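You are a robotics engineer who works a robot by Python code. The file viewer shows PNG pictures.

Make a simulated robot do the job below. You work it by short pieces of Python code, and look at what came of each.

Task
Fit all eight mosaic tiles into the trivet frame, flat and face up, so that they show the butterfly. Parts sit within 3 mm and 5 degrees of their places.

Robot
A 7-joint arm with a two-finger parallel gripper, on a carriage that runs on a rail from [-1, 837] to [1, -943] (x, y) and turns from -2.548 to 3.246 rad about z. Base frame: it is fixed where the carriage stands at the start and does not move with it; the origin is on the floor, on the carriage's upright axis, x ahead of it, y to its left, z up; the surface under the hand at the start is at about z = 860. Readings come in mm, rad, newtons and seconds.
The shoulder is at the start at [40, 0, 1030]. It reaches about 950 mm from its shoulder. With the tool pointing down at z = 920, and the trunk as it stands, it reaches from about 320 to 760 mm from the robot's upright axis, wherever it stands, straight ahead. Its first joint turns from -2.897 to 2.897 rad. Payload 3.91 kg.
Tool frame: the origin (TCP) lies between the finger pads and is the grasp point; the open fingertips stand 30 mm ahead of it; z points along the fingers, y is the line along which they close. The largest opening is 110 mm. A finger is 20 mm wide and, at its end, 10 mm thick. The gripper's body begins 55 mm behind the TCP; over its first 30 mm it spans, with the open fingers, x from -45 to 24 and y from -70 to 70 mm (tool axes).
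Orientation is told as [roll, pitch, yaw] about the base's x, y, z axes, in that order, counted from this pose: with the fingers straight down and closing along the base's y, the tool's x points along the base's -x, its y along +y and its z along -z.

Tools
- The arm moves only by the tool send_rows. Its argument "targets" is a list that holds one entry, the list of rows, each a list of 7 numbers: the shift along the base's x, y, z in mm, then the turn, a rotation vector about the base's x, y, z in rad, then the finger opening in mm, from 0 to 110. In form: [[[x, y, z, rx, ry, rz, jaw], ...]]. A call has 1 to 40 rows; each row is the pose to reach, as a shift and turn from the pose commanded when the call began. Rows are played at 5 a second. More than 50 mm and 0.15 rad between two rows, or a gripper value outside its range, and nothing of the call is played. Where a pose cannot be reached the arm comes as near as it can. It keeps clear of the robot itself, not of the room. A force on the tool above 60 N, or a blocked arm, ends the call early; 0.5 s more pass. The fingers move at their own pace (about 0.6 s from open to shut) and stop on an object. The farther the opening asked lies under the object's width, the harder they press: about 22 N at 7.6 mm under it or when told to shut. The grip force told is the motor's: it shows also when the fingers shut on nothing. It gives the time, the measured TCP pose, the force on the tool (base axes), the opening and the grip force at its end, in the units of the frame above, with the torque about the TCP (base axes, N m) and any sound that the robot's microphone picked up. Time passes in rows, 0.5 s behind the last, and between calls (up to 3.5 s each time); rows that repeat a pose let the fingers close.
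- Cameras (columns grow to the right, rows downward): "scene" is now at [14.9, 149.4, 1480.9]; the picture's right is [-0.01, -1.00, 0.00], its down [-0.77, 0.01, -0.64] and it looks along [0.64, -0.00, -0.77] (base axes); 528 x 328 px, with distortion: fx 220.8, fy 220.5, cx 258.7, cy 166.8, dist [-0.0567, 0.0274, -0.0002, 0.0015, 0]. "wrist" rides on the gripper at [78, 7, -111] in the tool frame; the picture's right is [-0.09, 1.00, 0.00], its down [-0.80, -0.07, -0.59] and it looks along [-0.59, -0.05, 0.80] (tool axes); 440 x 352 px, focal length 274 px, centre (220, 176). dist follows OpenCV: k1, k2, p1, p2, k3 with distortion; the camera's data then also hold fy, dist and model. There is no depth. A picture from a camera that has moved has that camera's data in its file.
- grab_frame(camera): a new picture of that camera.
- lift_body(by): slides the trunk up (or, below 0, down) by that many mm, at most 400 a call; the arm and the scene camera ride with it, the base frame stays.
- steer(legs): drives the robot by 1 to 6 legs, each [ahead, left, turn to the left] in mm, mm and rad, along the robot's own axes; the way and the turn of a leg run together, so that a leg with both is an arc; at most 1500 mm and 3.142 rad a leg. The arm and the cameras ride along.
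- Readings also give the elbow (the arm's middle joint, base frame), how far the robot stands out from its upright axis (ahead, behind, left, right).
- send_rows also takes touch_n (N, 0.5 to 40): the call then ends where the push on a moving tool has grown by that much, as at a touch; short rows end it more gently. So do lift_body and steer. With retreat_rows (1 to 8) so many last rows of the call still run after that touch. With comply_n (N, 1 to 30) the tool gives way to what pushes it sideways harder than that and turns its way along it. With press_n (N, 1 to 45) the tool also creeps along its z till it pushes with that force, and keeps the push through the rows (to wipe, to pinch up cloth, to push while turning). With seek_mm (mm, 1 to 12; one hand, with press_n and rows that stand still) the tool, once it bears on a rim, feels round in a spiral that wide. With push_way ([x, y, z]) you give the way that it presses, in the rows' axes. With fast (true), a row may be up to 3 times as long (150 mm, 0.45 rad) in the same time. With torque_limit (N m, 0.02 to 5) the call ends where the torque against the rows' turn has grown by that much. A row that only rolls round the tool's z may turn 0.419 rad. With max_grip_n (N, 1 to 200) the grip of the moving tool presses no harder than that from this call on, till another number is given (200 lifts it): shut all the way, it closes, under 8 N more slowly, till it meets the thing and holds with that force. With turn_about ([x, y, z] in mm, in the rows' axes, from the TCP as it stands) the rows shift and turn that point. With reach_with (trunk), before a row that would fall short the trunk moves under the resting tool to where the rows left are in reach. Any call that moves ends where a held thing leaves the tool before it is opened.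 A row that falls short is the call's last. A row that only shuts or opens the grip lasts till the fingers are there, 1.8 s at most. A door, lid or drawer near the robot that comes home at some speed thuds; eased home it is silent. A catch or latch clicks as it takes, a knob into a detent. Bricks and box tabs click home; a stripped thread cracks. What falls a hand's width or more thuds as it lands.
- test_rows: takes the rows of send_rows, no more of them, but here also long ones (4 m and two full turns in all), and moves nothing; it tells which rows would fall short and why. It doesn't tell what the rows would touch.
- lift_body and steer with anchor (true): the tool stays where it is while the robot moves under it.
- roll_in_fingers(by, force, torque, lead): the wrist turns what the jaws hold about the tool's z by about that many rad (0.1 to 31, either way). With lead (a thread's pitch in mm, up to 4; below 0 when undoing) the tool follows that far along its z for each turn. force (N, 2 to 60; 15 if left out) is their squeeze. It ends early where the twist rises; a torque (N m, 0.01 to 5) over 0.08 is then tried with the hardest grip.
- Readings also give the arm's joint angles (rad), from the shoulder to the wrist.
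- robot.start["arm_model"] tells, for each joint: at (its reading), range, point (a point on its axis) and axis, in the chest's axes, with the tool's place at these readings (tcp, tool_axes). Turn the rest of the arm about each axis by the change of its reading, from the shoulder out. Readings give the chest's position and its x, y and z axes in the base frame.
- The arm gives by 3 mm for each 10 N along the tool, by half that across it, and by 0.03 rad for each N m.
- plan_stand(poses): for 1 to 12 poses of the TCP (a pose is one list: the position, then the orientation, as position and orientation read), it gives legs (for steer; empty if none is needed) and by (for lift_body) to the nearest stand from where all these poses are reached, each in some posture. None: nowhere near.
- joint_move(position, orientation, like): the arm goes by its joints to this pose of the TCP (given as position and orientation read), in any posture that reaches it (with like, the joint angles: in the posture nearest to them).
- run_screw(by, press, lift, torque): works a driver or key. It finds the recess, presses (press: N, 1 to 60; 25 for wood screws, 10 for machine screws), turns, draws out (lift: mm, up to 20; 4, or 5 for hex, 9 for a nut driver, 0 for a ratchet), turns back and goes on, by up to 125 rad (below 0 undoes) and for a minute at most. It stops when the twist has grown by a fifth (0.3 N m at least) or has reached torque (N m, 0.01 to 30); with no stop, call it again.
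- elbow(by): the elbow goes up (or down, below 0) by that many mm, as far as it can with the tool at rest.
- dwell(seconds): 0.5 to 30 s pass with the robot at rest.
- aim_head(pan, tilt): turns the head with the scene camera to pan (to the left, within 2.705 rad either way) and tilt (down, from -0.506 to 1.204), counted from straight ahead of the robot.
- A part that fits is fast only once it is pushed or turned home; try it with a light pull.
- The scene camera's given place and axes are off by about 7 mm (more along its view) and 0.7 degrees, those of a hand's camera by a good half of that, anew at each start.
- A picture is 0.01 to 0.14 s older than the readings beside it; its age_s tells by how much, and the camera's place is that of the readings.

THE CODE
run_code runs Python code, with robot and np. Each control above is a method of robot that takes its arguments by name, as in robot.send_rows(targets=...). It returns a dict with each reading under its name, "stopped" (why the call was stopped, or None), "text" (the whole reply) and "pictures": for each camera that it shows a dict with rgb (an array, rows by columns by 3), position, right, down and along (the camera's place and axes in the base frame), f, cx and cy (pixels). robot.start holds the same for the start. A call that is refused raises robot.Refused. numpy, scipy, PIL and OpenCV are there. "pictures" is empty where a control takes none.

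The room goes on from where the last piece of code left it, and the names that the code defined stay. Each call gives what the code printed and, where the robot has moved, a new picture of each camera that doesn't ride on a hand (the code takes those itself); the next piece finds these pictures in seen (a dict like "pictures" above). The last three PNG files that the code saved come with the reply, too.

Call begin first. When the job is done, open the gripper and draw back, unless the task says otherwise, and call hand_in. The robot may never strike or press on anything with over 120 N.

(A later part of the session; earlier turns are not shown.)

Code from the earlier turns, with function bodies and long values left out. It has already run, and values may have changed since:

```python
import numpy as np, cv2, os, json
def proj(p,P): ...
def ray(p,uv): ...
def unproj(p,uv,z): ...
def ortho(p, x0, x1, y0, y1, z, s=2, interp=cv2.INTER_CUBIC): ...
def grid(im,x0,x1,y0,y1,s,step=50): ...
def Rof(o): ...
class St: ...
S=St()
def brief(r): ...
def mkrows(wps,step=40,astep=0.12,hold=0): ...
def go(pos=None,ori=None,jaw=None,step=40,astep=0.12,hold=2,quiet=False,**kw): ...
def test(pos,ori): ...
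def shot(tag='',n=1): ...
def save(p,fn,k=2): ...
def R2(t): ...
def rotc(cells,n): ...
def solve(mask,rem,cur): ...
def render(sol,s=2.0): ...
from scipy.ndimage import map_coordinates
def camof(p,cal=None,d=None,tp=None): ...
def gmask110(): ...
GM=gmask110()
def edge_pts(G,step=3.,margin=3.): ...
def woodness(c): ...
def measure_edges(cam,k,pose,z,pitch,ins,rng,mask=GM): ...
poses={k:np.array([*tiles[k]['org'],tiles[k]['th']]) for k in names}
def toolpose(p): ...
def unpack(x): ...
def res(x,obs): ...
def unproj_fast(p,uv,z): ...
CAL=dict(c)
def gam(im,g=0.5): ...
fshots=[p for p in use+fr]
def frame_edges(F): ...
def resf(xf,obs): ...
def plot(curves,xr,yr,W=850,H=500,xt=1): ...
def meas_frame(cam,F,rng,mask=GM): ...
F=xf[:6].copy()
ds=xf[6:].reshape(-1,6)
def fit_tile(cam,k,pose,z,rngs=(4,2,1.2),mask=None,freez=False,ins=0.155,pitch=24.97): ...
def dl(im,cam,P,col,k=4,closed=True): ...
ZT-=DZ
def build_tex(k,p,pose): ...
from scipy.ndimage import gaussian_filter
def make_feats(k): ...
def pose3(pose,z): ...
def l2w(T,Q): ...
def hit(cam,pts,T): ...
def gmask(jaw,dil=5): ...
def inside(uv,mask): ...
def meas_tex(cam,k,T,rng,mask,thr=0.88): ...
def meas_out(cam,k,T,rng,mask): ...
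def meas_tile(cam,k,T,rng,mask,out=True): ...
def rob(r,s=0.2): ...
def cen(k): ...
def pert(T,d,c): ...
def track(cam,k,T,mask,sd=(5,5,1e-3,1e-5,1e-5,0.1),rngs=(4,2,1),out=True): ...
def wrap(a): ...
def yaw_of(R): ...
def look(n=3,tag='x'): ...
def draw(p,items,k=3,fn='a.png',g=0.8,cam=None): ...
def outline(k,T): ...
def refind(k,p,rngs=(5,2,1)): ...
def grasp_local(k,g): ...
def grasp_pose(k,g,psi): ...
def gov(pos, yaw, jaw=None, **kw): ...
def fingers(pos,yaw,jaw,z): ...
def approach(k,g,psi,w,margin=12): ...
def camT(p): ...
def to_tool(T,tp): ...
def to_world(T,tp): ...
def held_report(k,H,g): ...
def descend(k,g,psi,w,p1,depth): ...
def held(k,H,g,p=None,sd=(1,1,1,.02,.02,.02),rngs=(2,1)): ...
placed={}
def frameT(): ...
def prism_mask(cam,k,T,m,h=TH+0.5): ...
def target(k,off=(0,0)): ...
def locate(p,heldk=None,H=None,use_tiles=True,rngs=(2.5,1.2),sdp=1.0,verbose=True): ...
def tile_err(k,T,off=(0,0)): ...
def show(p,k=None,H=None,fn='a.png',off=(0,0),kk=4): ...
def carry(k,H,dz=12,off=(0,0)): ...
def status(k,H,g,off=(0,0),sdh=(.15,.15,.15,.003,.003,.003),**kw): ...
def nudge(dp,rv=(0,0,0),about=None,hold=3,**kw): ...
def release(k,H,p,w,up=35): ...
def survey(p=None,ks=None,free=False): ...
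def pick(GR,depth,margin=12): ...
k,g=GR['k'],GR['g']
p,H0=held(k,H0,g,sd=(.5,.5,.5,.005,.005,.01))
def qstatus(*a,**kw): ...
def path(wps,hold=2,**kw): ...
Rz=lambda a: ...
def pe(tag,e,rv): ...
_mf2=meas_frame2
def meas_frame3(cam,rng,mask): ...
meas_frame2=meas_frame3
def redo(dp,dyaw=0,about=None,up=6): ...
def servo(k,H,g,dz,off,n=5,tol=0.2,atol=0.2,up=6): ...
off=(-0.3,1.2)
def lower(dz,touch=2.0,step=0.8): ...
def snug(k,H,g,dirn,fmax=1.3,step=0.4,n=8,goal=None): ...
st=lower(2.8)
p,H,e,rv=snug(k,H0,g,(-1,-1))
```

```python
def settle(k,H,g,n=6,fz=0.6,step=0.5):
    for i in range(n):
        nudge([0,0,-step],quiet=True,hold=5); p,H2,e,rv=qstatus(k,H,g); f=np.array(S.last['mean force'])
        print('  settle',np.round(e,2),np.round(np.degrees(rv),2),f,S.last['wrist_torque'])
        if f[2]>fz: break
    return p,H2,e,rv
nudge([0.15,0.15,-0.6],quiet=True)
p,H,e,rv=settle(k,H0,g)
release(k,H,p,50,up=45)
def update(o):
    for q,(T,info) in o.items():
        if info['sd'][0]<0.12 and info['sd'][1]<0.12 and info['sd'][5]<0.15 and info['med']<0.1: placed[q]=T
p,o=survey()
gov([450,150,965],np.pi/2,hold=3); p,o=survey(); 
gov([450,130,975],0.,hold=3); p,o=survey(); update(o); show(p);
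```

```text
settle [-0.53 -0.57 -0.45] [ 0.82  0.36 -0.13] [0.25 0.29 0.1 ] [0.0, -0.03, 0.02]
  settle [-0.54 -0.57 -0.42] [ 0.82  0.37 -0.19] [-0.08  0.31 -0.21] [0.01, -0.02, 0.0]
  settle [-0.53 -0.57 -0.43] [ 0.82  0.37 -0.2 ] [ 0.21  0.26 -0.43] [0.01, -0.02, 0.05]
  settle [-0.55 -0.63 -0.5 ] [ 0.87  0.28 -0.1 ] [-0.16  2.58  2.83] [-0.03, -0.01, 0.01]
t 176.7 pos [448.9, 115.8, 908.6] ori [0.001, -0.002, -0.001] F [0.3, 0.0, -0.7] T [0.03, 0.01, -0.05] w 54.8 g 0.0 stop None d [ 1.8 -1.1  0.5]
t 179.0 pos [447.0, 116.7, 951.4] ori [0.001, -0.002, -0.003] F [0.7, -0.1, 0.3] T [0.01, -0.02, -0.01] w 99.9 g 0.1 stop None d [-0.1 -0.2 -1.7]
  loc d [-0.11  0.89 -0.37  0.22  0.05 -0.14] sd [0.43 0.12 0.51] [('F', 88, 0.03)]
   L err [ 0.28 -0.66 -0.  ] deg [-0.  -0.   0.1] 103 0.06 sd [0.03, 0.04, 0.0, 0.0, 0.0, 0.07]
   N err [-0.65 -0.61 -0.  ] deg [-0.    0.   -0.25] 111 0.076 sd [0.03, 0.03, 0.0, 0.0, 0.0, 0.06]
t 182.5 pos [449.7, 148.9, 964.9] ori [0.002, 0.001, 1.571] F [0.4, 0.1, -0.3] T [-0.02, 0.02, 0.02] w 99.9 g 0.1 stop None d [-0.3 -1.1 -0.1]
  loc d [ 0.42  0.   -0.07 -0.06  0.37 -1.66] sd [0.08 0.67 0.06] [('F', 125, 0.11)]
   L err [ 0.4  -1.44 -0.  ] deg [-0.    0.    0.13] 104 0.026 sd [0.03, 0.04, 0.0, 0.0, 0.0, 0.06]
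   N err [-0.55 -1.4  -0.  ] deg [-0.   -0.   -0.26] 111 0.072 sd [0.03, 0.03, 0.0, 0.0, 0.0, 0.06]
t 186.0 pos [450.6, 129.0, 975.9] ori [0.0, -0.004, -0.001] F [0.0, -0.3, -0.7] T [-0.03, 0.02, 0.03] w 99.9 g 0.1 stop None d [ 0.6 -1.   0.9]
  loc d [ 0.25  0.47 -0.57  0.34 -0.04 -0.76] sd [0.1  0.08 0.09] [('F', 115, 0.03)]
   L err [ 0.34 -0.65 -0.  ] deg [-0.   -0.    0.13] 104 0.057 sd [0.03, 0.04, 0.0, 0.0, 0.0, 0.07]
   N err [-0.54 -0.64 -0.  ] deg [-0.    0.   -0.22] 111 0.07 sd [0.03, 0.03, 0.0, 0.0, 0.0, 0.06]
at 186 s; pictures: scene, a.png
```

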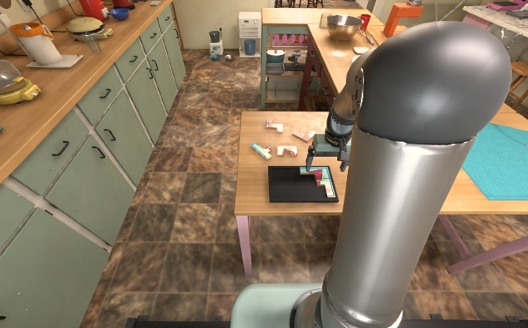

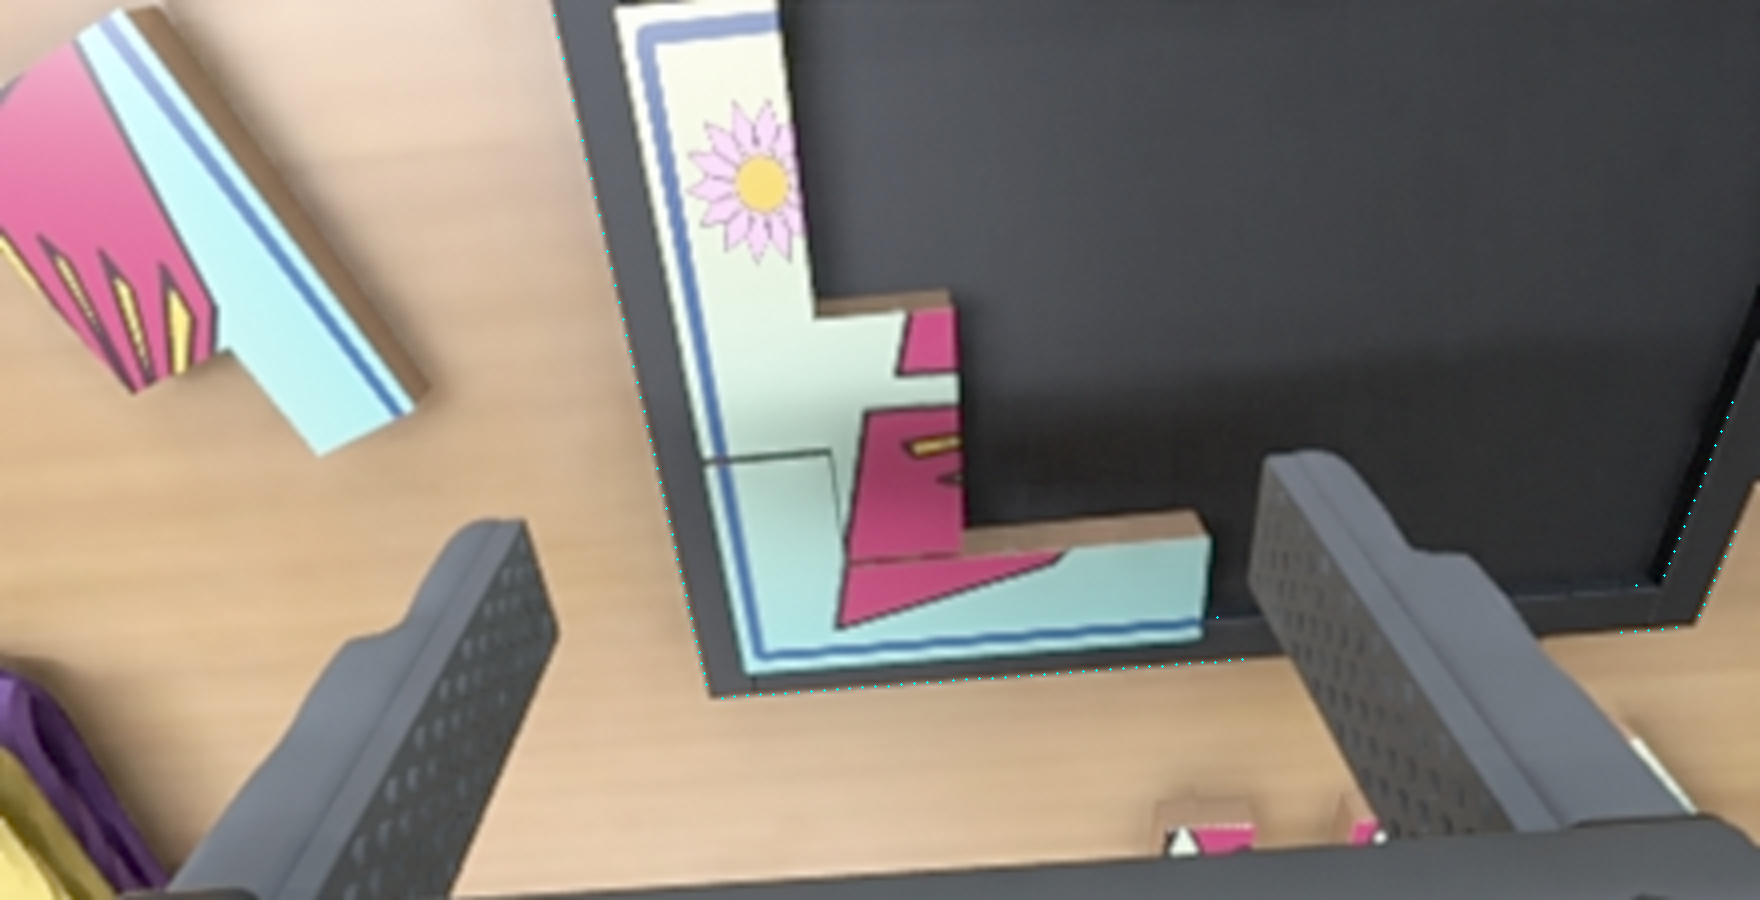

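```python
def pick(GR,depth,margin=12):
    k,g=GR['k'],GR['g']
    p1=approach(margin=margin,**GR)
    p,H=descend(p1=p1,depth=depth,**GR)
    c=l2w(H,grasp_local(k,g))
    for it in range(2):
        if abs(30-c[2]-depth)<0.6 and np.abs(c[:2]).max()<1.2: break
        go(S.pos+0.7*p['tp'][1]@(c-[0,0,30-depth]),step=3,hold=2,quiet=True)
        p=look(); T,info=track(p['cam'],k,pose3(poses[k],ZT),p['mask'],sd=(5,5,2,1e-3,1e-3,.1),rngs=(3,1.5,1)); H=to_tool(T,p['tp']); c=l2w(H,grasp_local(k,g)); print(held_report(k,H,g))
    go(jaw=GR['w']+3,hold=0,quiet=True); go(jaw=GR['w']-12,hold=3)
    p,H=held(k,H,g,sd=(1,1,.3,.005,.005,.02))
    go(S.pos+[0,0,15],step=5,hold=3)
    p,H=held(k,H,g,p=look(5),sd=(.5,.5,.5,.01,.01,.02))
    draw(p,[(outline(k,H),(0,255,0))],cam=camT(p),fn='b.png')
    return p,H
GR=dict(k='U',g=(0.5,2.5),psi=np.pi/2,w=25); k,g=GR['k'],GR['g']
p,H0=pick(GR,4.8,margin=11)
```

```text
grasp [618.5 227. ] -91.5
t 189.4 pos [618.7, 226.8, 958.9] ori [-0.003, -0.002, -1.599] F [0.4, -0.1, -0.1] T [0.01, -0.02, -0.04] w 99.9 g 0.1 stop None d [ 0.2 -0.2 -1.1]
U seen [ 5.79644e+02  1.90250e+02 -2.80000e-02] 155 0.093 [-0.37, -0.36, 0.0, -0.0, -0.0, -0.08]
t 190.6 pos [616.9, 226.4, 913.7] ori [0.002, 0.002, -1.598] F [1.0, -0.3, -0.9] T [0.01, -0.01, -0.05] w 35.8 g 0.1 stop None d [-0.5 -1.1 -1.3]
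U seen [ 5.80079e+02  1.90055e+02 -2.90000e-02] 127 0.085 [0.45, -0.21, 0.0, -0.0, -0.0, -0.02]
tool - grasp [-1.11 -0.15] 0.07
t 191.5 pos [618.7, 227.4, 904.3] ori [0.002, 0.003, -1.598] F [0.7, -0.9, -0.1] T [0.02, 0.01, -0.03] w 35.8 g 0.1 stop None d [ 0.1 -0.3 -0.6]
{'n': 120, 'med': 0.079, 'd': [0.05, 0.56, 0.51, -0.03, 0.01, -0.02], 'sd': [0.02, 0.09, 0.18, 0.06, 0.06, 0.07]} grasp point in tool [ 0.06 -0.38 32.07] depth -2.07 tilt(x,y) [0.21 0.08] yaw 0.08
t 192.6 pos [618.4, 226.9, 896.4] ori [0.002, 0.003, -1.598] F [0.2, 0.8, 1.2] T [-0.02, -0.02, 0.01] w 35.8 g 0.1 stop None d [ 0.2 -0.9 -1.6]
{'n': 120, 'med': 0.067, 'd': [-0.41, 1.05, 0.61, -0.04, -0.0, -0.05], 'sd': [0.02, 0.09, 0.16, 0.06, 0.06, 0.07]} grasp point in tool [ 0.53 -0.4  24.77] depth 5.23 tilt(x,y) [0.25 0.1 ] yaw 0.10
t 194.4 pos [618.4, 227.1, 896.3] ori [0.002, -0.009, -1.599] F [-1.1, -0.4, -0.6] T [0.0, 0.01, -0.01] w 23.2 g 22.0 stop None d [ 0.2 -0.7 -1.7]
  held 83 0.058 sd [0.11, 0.03, 0.22, 0.25, 0.18, 0.08] grasp point in tool [ 0.31 -0.24 24.96] depth 5.04 tilt(x,y) [0.15 0.14] yaw 0.02
t 195.7 pos [616.9, 227.0, 911.4] ori [0.002, -0.009, -1.599] F [-0.4, -0.1, 0.0] T [0.0, -0.01, -0.04] w 23.2 g 22.1 stop None d [-1.3 -0.8 -1.6]
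  held 83 0.049 sd [0.15, 0.03, 0.3, 0.41, 0.25, 0.08] grasp point in tool [ 0.19 -0.24 25.15] depth 4.85 tilt(x,y) [0.11 0.09] yaw 0.03
at 196 s; pictures: scene, a.png, b.png
```

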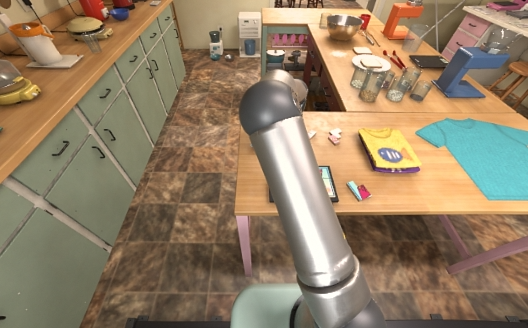

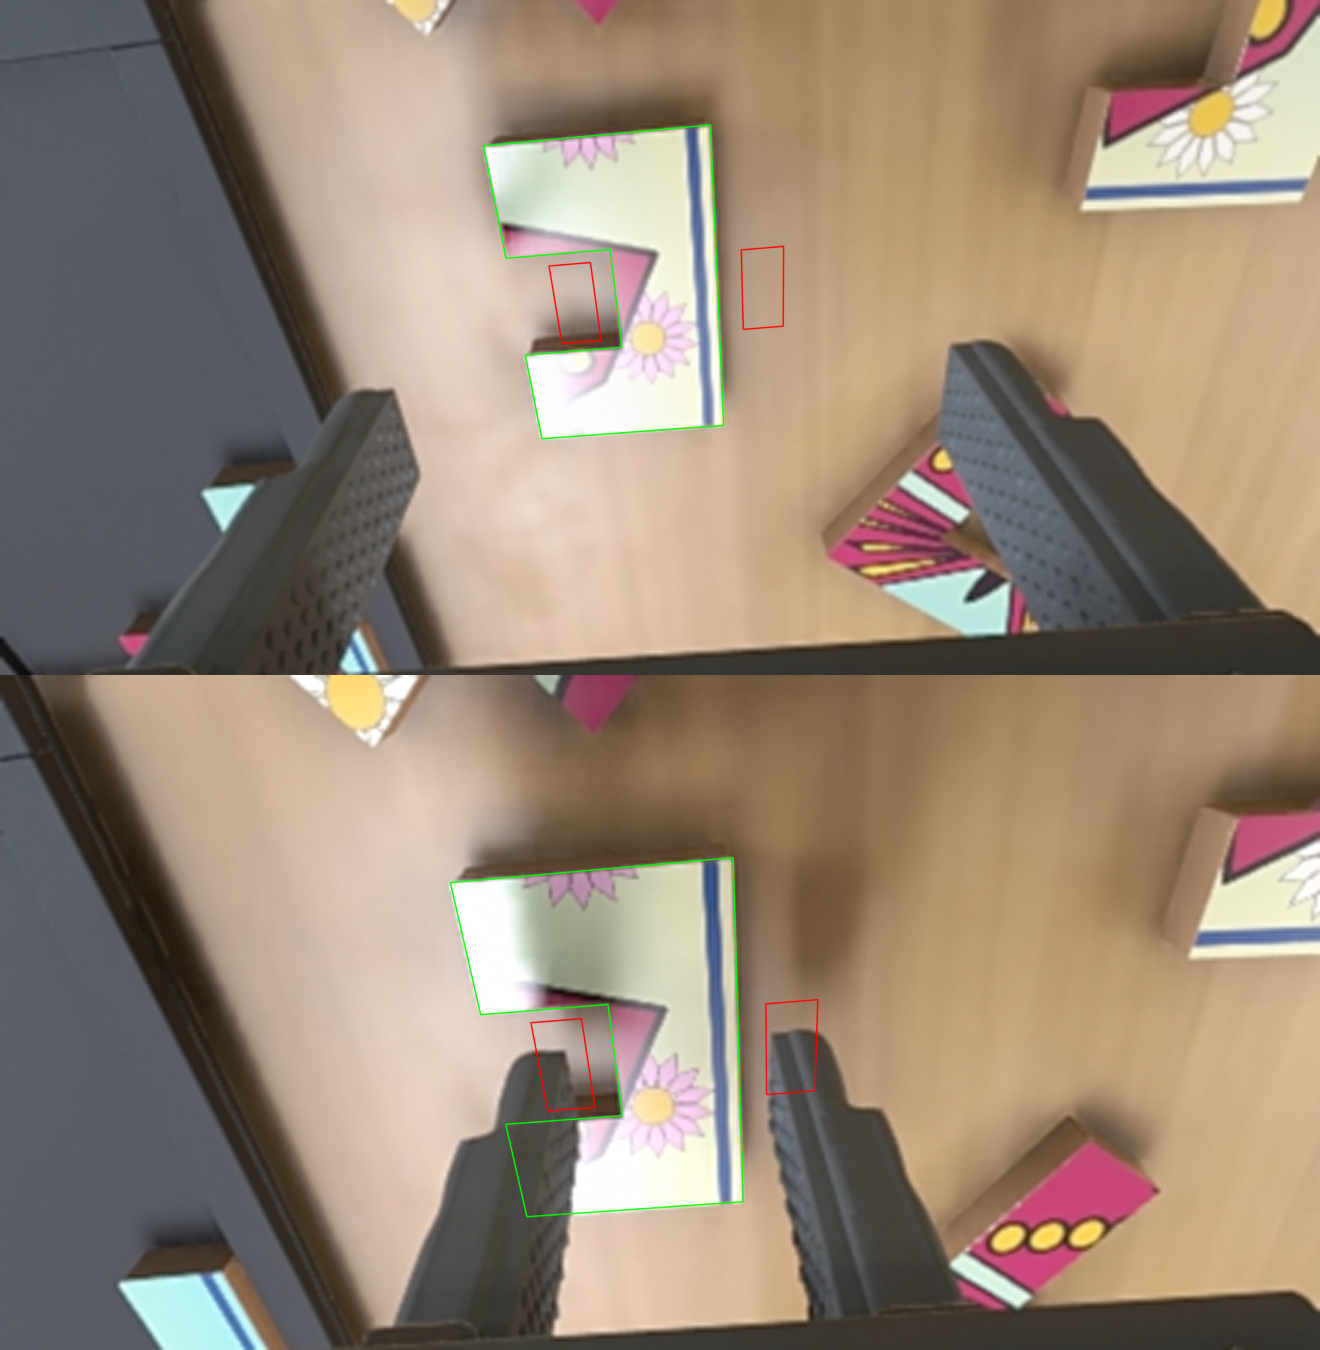

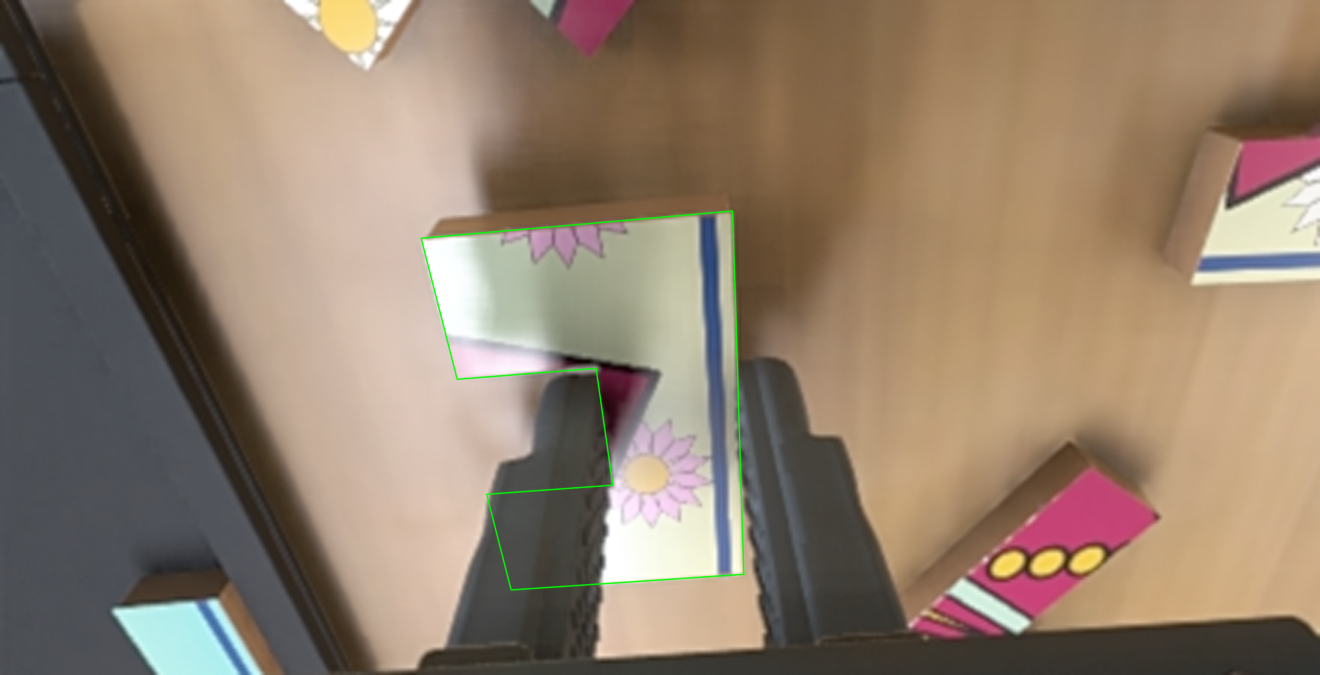

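```python
off=(-1.5,1.3)
carry(k,H0,dz=15,off=off)
p,H0=held(k,H0,g,p=look(5),sd=(.5,.5,.5,.005,.005,.01))
p,H,e,rv=servo(k,H0,g,14,off,n=2,tol=0.5,atol=0.3)
p,H,e,rv=status(k,H0,g); show(p,k,H);
```

```text
t 204.7 pos [397.3, 156.1, 922.6] ori [0.001, -0.001, 1.57] F [0.4, 0.2, -1.4] T [0.0, 0.0, 0.02] w 23.2 g 22.0 stop None d [-0.2 -1.3 -1.2]
  held 76 0.052 sd [0.14, 0.03, 0.27, 0.24, 0.24, 0.09] grasp point in tool [ 0.17 -0.23 25.18] depth 4.82 tilt(x,y) [-0.04  0.13] yaw 0.02
servo [-0.1   0.49 14.15] [-0.   -0.03 -0.14] [0.001, -0.001, 1.57] [-0.138, 0.211, -0.244, 2.297, 0.087, 0.642, -1.742]
servo [-0.48 -0.57 13.78] [ 0.02 -0.03 -0.13] [0.001, -0.001, 1.57] [-0.134, 0.211, -0.243, 2.299, 0.087, 0.641, -1.745]
servo [-0.31  0.48 15.32] [ 0.01 -0.13  0.4 ] [0.0, -0.002, 1.579] [-0.134, 0.208, -0.239, 2.299, 0.084, 0.644, -1.749]
  held 76 0.045 sd [0.07, 0.03, 0.12, 0.16, 0.15, 0.08] grasp point in tool [ 0.16 -0.23 25.19] depth 4.81 tilt(x,y) [-0.08  0.14] yaw 0.01
  loc d [-0.19  0.16  0.51  0.19  0.62 -0.09] sd [0.05 0.06 0.09] [('F', 63, 0.07), ('L', 97, 0.04), ('N', 106, 0.09)]
  ERR [-1.81  1.78 15.32] deg [ 0.01 -0.13  0.4 ] mean F [-0.12, 0.14, -0.19]
at 208 s; pictures: scene, a.png
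```

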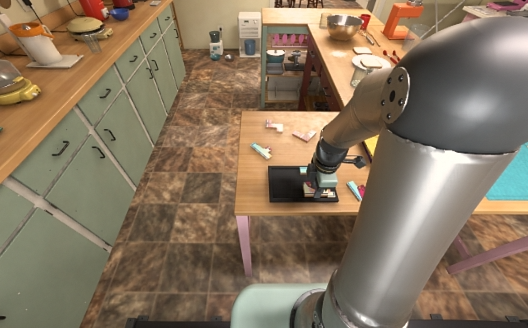

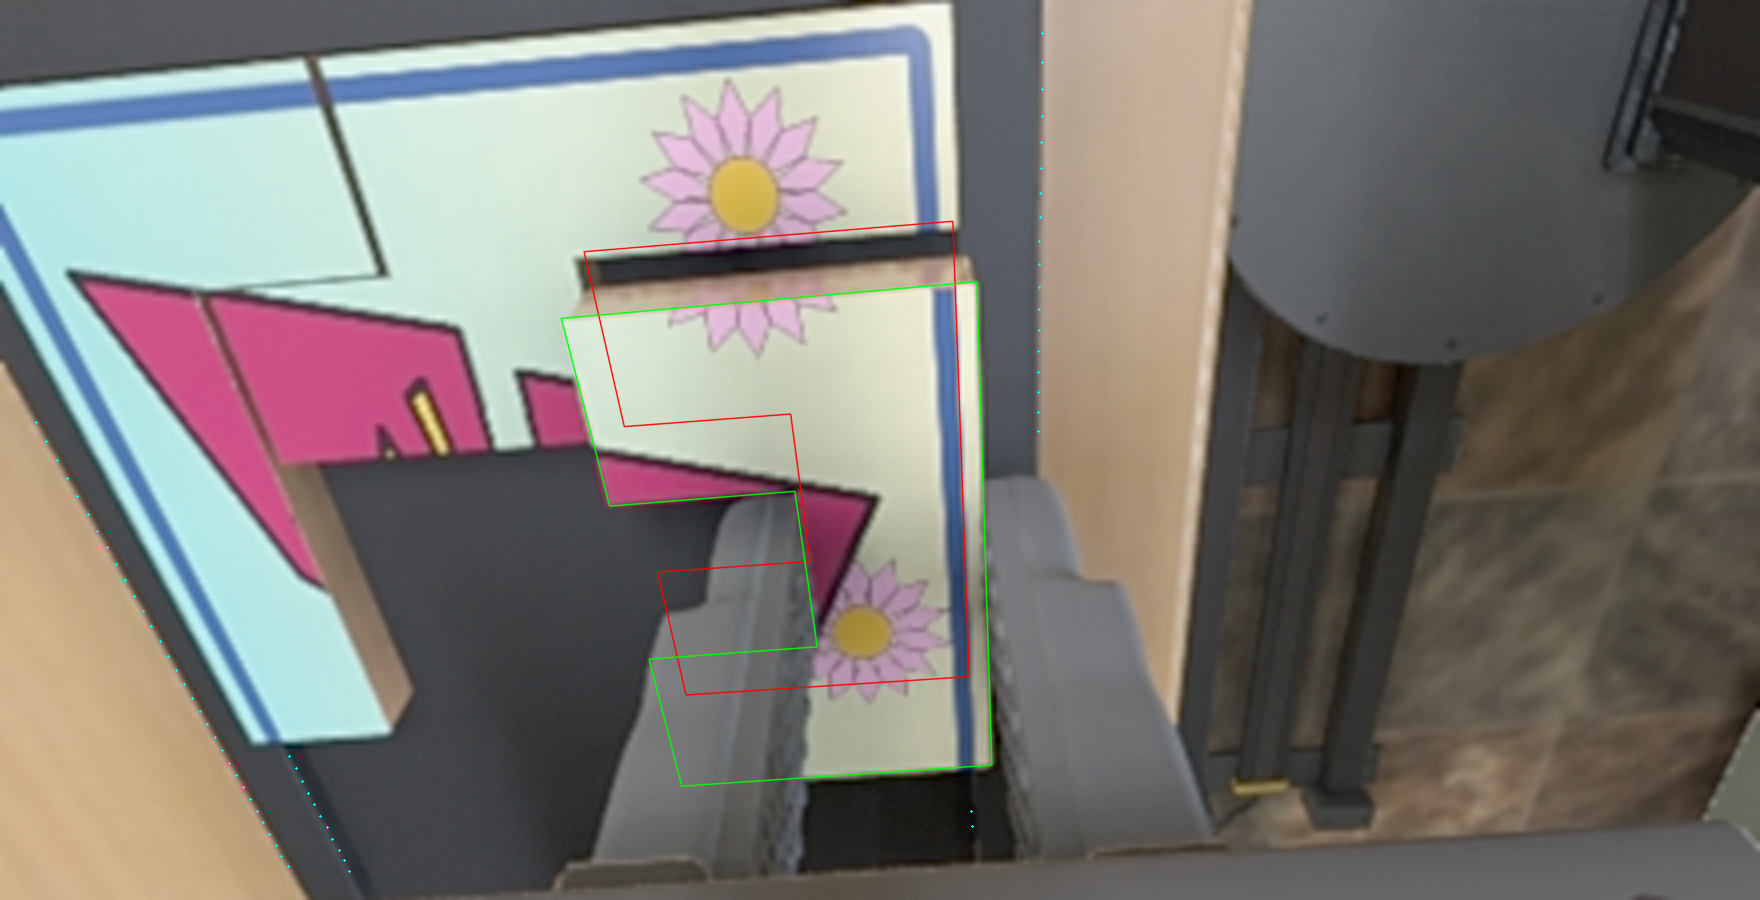

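```python
st=lower(7); p,H,e,rv=status(k,H0,g)
if not st:
    nudge([0.0-e[0],0.8-e[1],0],[0,0,-0.6*rv[2]],quiet=True,hold=4); p,H,e,rv=status(k,H0,g)
```

```text
held 81 0.069 sd [0.07, 0.03, 0.12, 0.16, 0.15, 0.07] grasp point in tool [ 0.25 -0.23 25.11] depth 4.89 tilt(x,y) [0.   0.17] yaw -0.00
  loc d [-0.04 -0.04 -0.09 -0.09  0.61  0.34] sd [0.05 0.06 0.08] [('F', 53, 0.06), ('L', 93, 0.04), ('N', 108, 0.09)]
  ERR [-1.71  1.09  7.63] deg [ 0.12 -0.11  0.4 ] mean F [0.1, -0.02, -0.53]
  held 79 0.078 sd [0.07, 0.03, 0.12, 0.16, 0.15, 0.08] grasp point in tool [ 0.27 -0.23 25.11] depth 4.89 tilt(x,y) [0.01 0.17] yaw -0.00
  loc d [-0.18  0.35  0.11 -0.18  0.73  0.39] sd [0.05 0.06 0.08] [('F', 52, 0.06), ('L', 94, 0.03), ('N', 106, 0.1)]
  ERR [-0.01  1.03  7.27] deg [ 0.05 -0.15 -0.13] mean F [0.25, 0.13, -0.75]
at 211 s; pictures: scene
```

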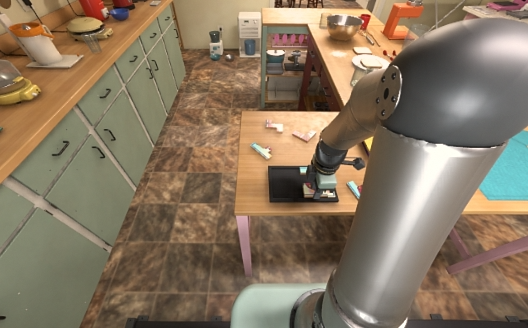

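```python
st=lower(6); p,H,e,rv=status(k,H0,g)
if not st:
    p,H,e,rv=snug(k,H0,g,(-1,-1),goal=np.array([-0.6,-0.3]),step=0.35)
```

```text
held 80 0.054 sd [0.07, 0.03, 0.12, 0.16, 0.15, 0.07] grasp point in tool [ 0.24 -0.23 25.14] depth 4.86 tilt(x,y) [-0.02  0.17] yaw -0.01
  loc d [ 0.13  0.23  0.21  0.17 -0.47  0.39] sd [0.05 0.06 0.08] [('F', 46, 0.07), ('L', 91, 0.06), ('N', 108, 0.15)]
  ERR [0.66 1.57 1.58] deg [ 0.06 -0.26 -0.1 ] mean F [-0.36, 0.23, -1.54]
  snug [-0.32  1.57  1.46] [ 0.06 -0.24 -0.11] [-0.03  0.02 -0.71] [-0.02, 0.0, 0.01]
  snug [-0.33  1.57  1.46] [ 0.06 -0.24 -0.11] [ 0.27  0.13 -0.68] [-0.01, -0.01, -0.01]
  snug [-0.79  0.69  1.35] [ 0.04 -0.31  0.01] [ 2.05  0.46 -0.82] [0.02, -0.08, 0.06]
  snug [-0.79  0.67  1.35] [ 0.05 -0.31  0.01] [ 2.01  0.39 -0.77] [0.05, -0.05, 0.05]
  snug [-0.8   0.67  1.33] [ 0.03 -0.32  0.02] [ 2.12  0.47 -0.52] [-0.01, -0.07, 0.08]
  snug [-0.72 -0.22  0.91] [-0.01 -0.25 -0.09] [ 0.69  0.05 -0.73] [-0.01, -0.03, 0.01]
at 221 s; pictures: scene
```

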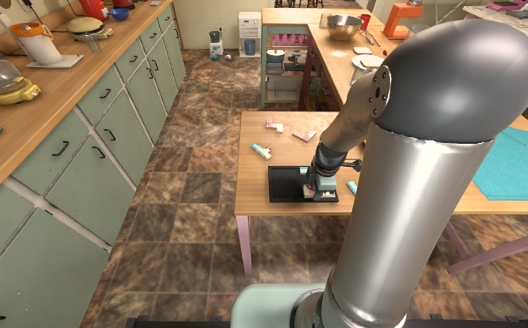

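```python
p,H,e,rv=settle(k,H0,g,step=0.45)
release(k,H,p,25,up=45)
gov([450,140,975],0.,hold=3); p,o=survey(); update(o); show(p);
```

```text
settle [-0.7  -0.25  0.99] [-0.01 -0.22 -0.1 ] [ 0.48 -0.48 -1.04] [-0.01, 0.01, 0.02]
  settle [-0.69 -0.25 -0.31] [-0.01 -0.23 -0.09] [ 0.09  0.05 -0.71] [0.0, -0.01, -0.02]
  settle [-0.69 -0.25 -0.32] [-0.01 -0.23 -0.09] [-0.09 -0.14 -0.93] [0.0, -0.03, -0.01]
  settle [-0.78  0.5  -0.29] [-0.04 -0.36  0.01] [ 2.26 -0.92 -0.6 ] [-0.04, -0.07, 0.04]
  settle [-0.71  0.59 -1.  ] [ 0.14 -0.12 -0.04] [ 0.45 -0.23  1.26] [0.02, 0.0, 0.03]
t 228.9 pos [398.1, 155.8, 907.7] ori [0.001, -0.004, 1.57] F [-0.4, -0.3, 0.5] T [0.0, -0.02, 0.01] w 30.8 g 0.0 stop None d [-0.4  1.  -0.8]
t 231.1 pos [397.7, 154.0, 951.5] ori [-0.001, -0.004, 1.572] F [0.1, -0.1, -0.2] T [-0.01, -0.01, 0.0] w 99.8 g 0.0 stop None d [-0.8 -0.8 -2. ]
t 234.6 pos [450.7, 140.4, 975.0] ori [-0.001, -0.002, 0.001] F [0.3, 0.2, 0.0] T [-0.01, 0.02, 0.0] w 99.8 g 0.1 stop None d [0.7 0.4 0. ]
  loc d [ 0.56  0.95 -0.85  0.21  0.29 -0.31] sd [0.1  0.09 0.07] [('F', 139, 0.03)]
   L err [ 0.3  -0.67 -0.  ] deg [ 0.  -0.   0.1] 104 0.051 sd [0.03, 0.04, 0.0, 0.0, 0.0, 0.06]
   N err [-0.17 -0.56 -0.  ] deg [-0.    0.   -0.39] 111 0.066 sd [0.03, 0.03, 0.0, 0.0, 0.0, 0.06]
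   U err [-0.58 -0.08 -0.  ] deg [-0.   0.   0.1] 99 0.064 sd [0.03, 0.04, 0.0, 0.0, 0.0, 0.08]
at 235 s; pictures: scene, a.png
```

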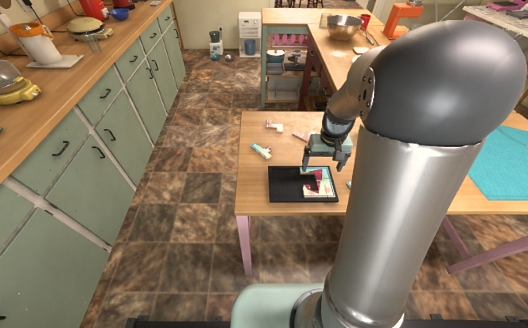

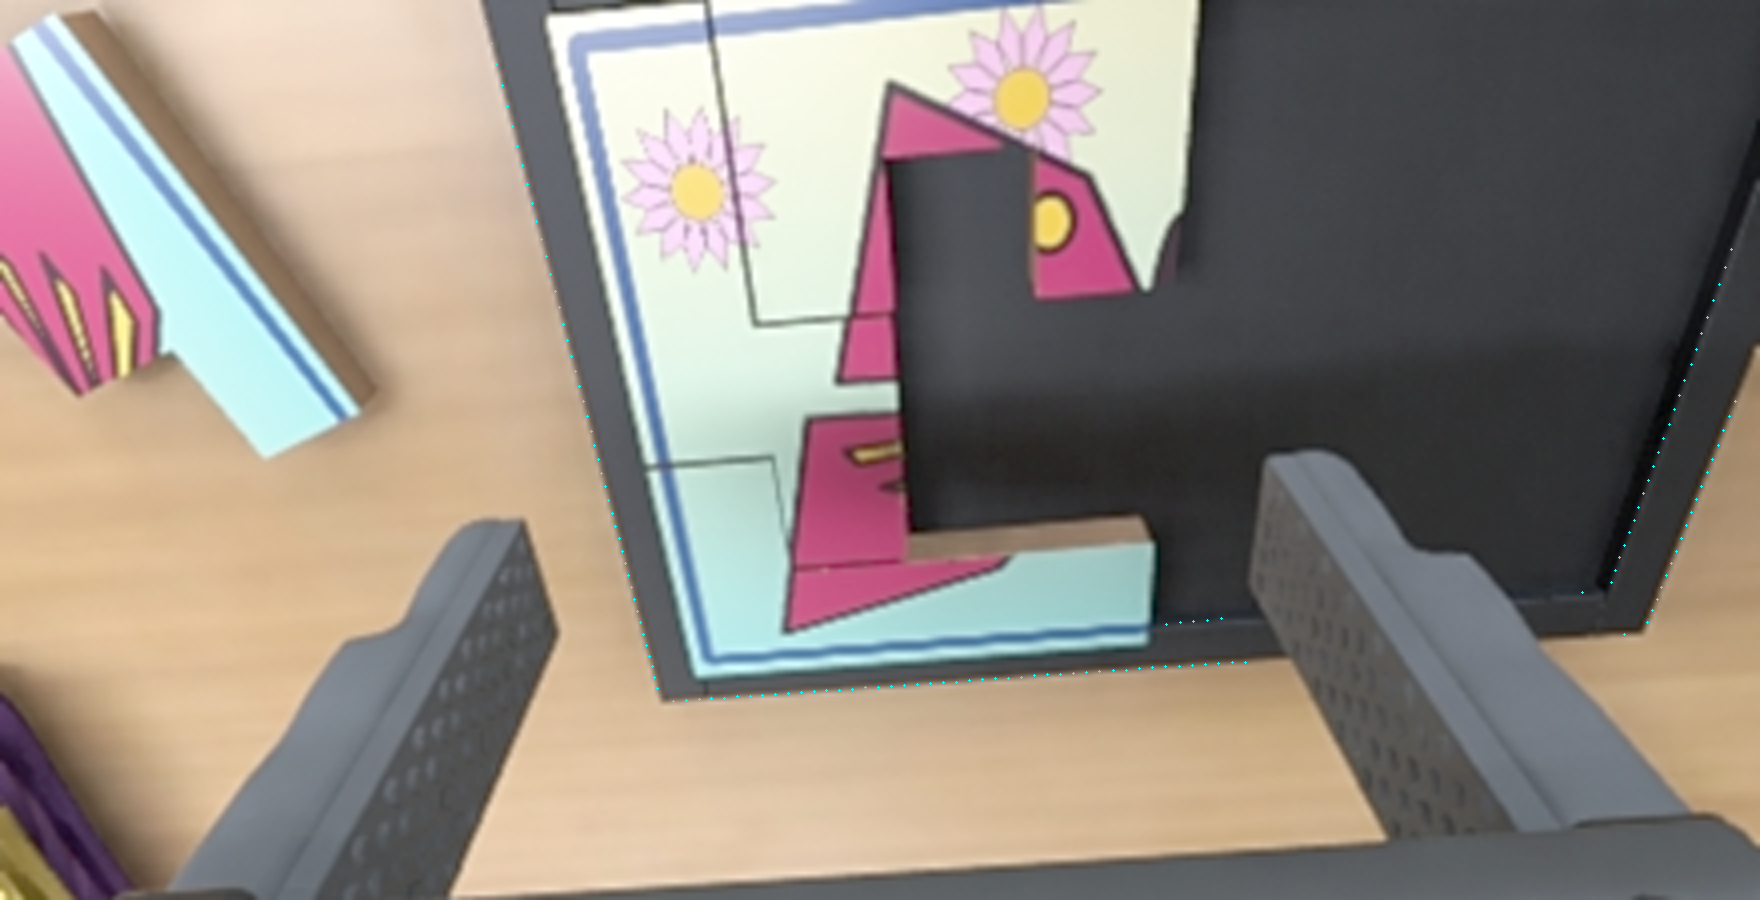

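```python
GR=dict(k='V',g=(2.5,2.5),psi=0.,w=25); k,g=GR['k'],GR['g']
p,H0=pick(GR,4.2,margin=11)
```

```text
grasp [690.5 160.9] -129.6
t 238.9 pos [691.5, 161.5, 958.2] ori [0.0, -0.003, -2.265] F [-0.3, 0.2, 0.6] T [-0.02, 0.0, 0.0] w 99.8 g 0.0 stop None d [ 1.   0.6 -1.8]
V seen [656.978 139.784  -0.693] 104 0.131 [0.02, -0.27, 0.0, -0.0, 0.0, -0.08]
t 240.2 pos [688.8, 162.6, 913.4] ori [-0.002, 0.0, -2.263] F [1.1, 0.7, -0.4] T [0.02, 0.0, 0.03] w 35.9 g 0.0 stop None d [-1.   1.1 -1.6]
V seen [657.765 139.698  -0.691] 119 0.081 [0.78, -0.01, 0.0, -0.0, 0.0, 0.12]
tool - grasp [-1.56  0.7 ] -0.11
t 241.1 pos [691.5, 160.7, 903.8] ori [-0.002, 0.0, -2.263] F [-0.3, 0.6, 0.2] T [0.04, -0.02, 0.02] w 35.9 g 0.1 stop None d [ 0.1 -0.1 -1.1]
{'n': 141, 'med': 0.082, 'd': [-0.22, -0.32, 0.1, -0.0, 0.01, 0.23], 'sd': [0.06, 0.09, 0.18, 0.06, 0.06, 0.08]} grasp point in tool [-0.35 -0.41 31.89] depth -1.89 tilt(x,y) [-0.02 -0.11] yaw -0.35
t 242.2 pos [690.4, 160.9, 895.9] ori [-0.002, -0.002, -2.265] F [-0.6, 0.2, -0.1] T [0.04, -0.02, -0.04] w 35.9 g 0.1 stop None d [-0.4  0.1 -2.9]
{'n': 159, 'med': 0.069, 'd': [-0.29, -0.26, 0.35, -0.01, 0.01, 0.1], 'sd': [0.06, 0.08, 0.16, 0.06, 0.05, 0.08]} grasp point in tool [ 0.49  0.28 25.34] depth 4.66 tilt(x,y) [-0.11 -0.09] yaw -0.26
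t 244.0 pos [690.4, 160.9, 895.9] ori [-0.002, -0.002, -2.265] F [0.1, 0.2, 0.3] T [-0.01, 0.0, 0.0] w 23.5 g 21.9 stop None d [-0.4  0.1 -2.9]
  held 149 0.06 sd [0.11, 0.03, 0.19, 0.15, 0.15, 0.08] grasp point in tool [ 0.33 -0.27 25.58] depth 4.42 tilt(x,y) [ 0.14 -0.14] yaw -0.28
t 245.3 pos [690.8, 161.0, 911.8] ori [-0.002, -0.002, -2.265] F [-0.7, 0.8, -0.8] T [-0.02, 0.01, 0.0] w 23.5 g 22.1 stop None d [-0.   0.2 -2. ]
  held 151 0.066 sd [0.12, 0.04, 0.22, 0.17, 0.18, 0.09] grasp point in tool [-2.000e-02 -2.700e-01  2.619e+01] depth 3.81 tilt(x,y) [ 0.39 -0.43] yaw -0.45
at 245 s; pictures: scene, a.png, b.png
```

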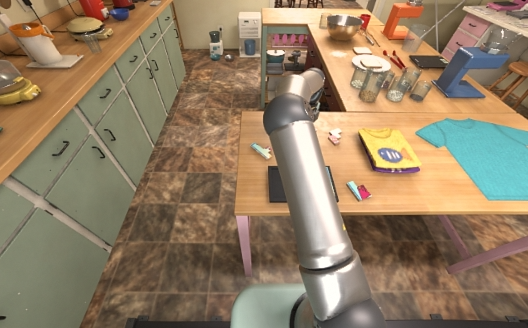

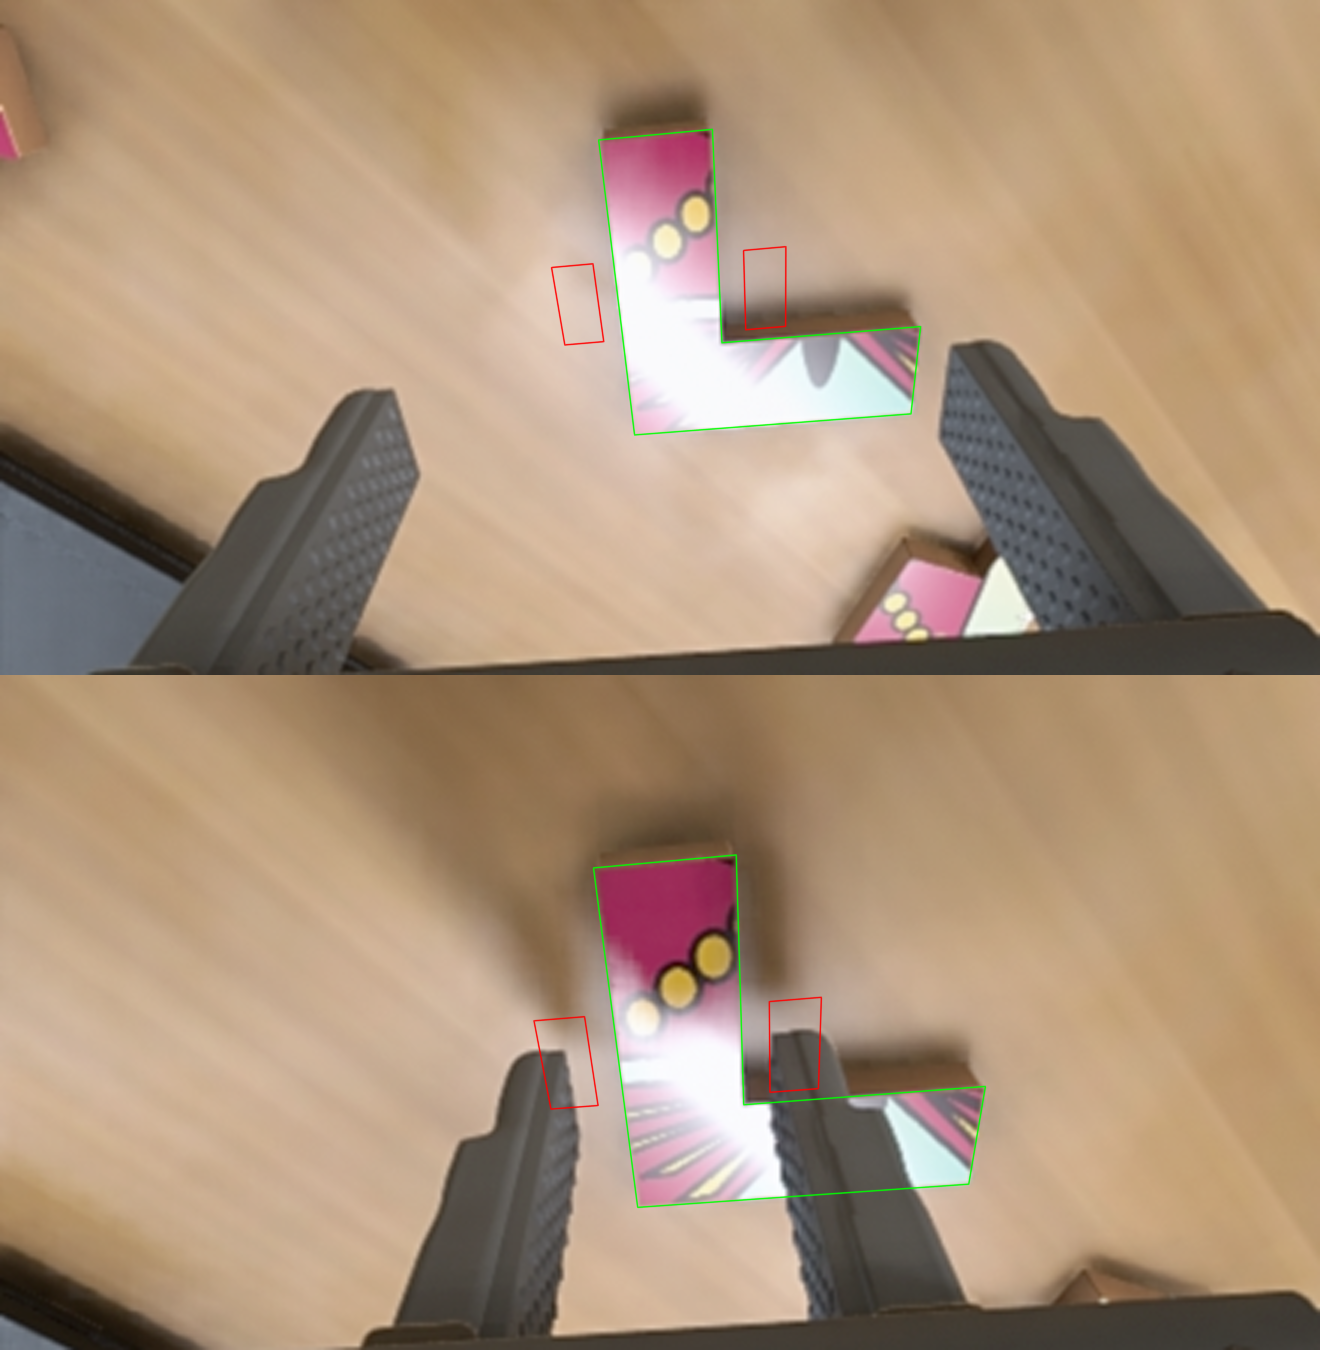

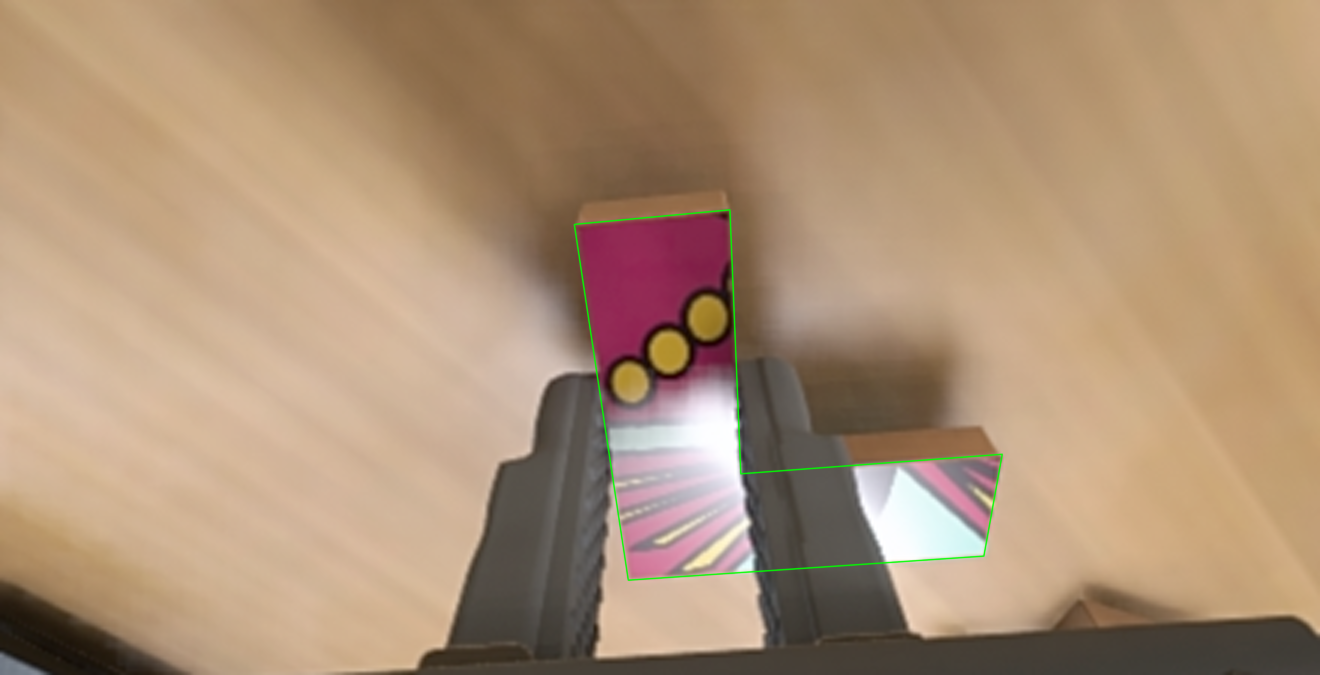

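```python
off=(-0.1,-0.1)
carry(k,H0,dz=16,off=off)
p,H0=held(k,H0,g,p=look(5),sd=(.5,.5,.7,.01,.01,.01))
p,H0=held(k,H0,g,p=p,sd=(.5,.5,.7,.01,.01,.01))
p,H,e,rv=servo(k,H0,g,13.2,off,n=4,tol=0.25,atol=0.25)
p,H,e,rv=status(k,H0,g); show(p,k,H);
```

```text
t 252.6 pos [450.9, 154.9, 924.7] ori [0.003, 0.001, -0.008] F [1.1, 0.1, -0.9] T [-0.01, 0.04, 0.0] w 23.5 g 22.0 stop None d [ 1.8 -1.2 -1. ]
  held 158 0.053 sd [0.17, 0.04, 0.31, 0.27, 0.21, 0.11] grasp point in tool [ 0.06 -0.3  25.99] depth 4.01 tilt(x,y) [ 0.32 -0.21] yaw -0.32
  held 159 0.053 sd [0.17, 0.04, 0.31, 0.28, 0.21, 0.11] grasp point in tool [ 0.13 -0.3  25.86] depth 4.14 tilt(x,y) [ 0.25 -0.23] yaw -0.30
servo [ 0.72  0.46 15.29] [ 0.33 -0.11 -0.27] [0.003, 0.001, -0.008] [-0.309, 0.337, -0.442, 2.136, 0.22, 0.714, -0.272]
servo [-0.7  -0.13 13.02] [ 0.39 -0.06  0.19] [0.002, 0.003, -0.001] [-0.304, 0.339, -0.438, 2.142, 0.22, 0.707, -0.283]
servo [-0.4  -0.13 13.25] [ 0.38 -0.06  0.2 ] [0.002, 0.003, -0.001] [-0.302, 0.339, -0.436, 2.14, 0.218, 0.709, -0.283]
servo [-0.04  0.22 12.79] [ 0.41 -0.06  0.15] [0.002, 0.003, -0.001] [-0.332, 0.342, -0.469, 2.138, 0.236, 0.712, -0.297]
  held 159 0.055 sd [0.07, 0.04, 0.12, 0.15, 0.11, 0.07] grasp point in tool [ 0.15 -0.3  25.83] depth 4.17 tilt(x,y) [ 0.25 -0.28] yaw -0.28
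  loc d [ 0.22  0.31 -0.44  0.03  0.27  0.04] sd [0.05 0.05 0.06] [('F', 60, 0.05), ('L', 20, 0.04), ('N', 53, 0.08), ('U', 112, 0.08)]
  ERR [-0.16  0.13 12.78] deg [ 0.39 -0.06  0.16] mean F [-0.42, 0.09, -0.5]
at 257 s; pictures: scene, a.png
```

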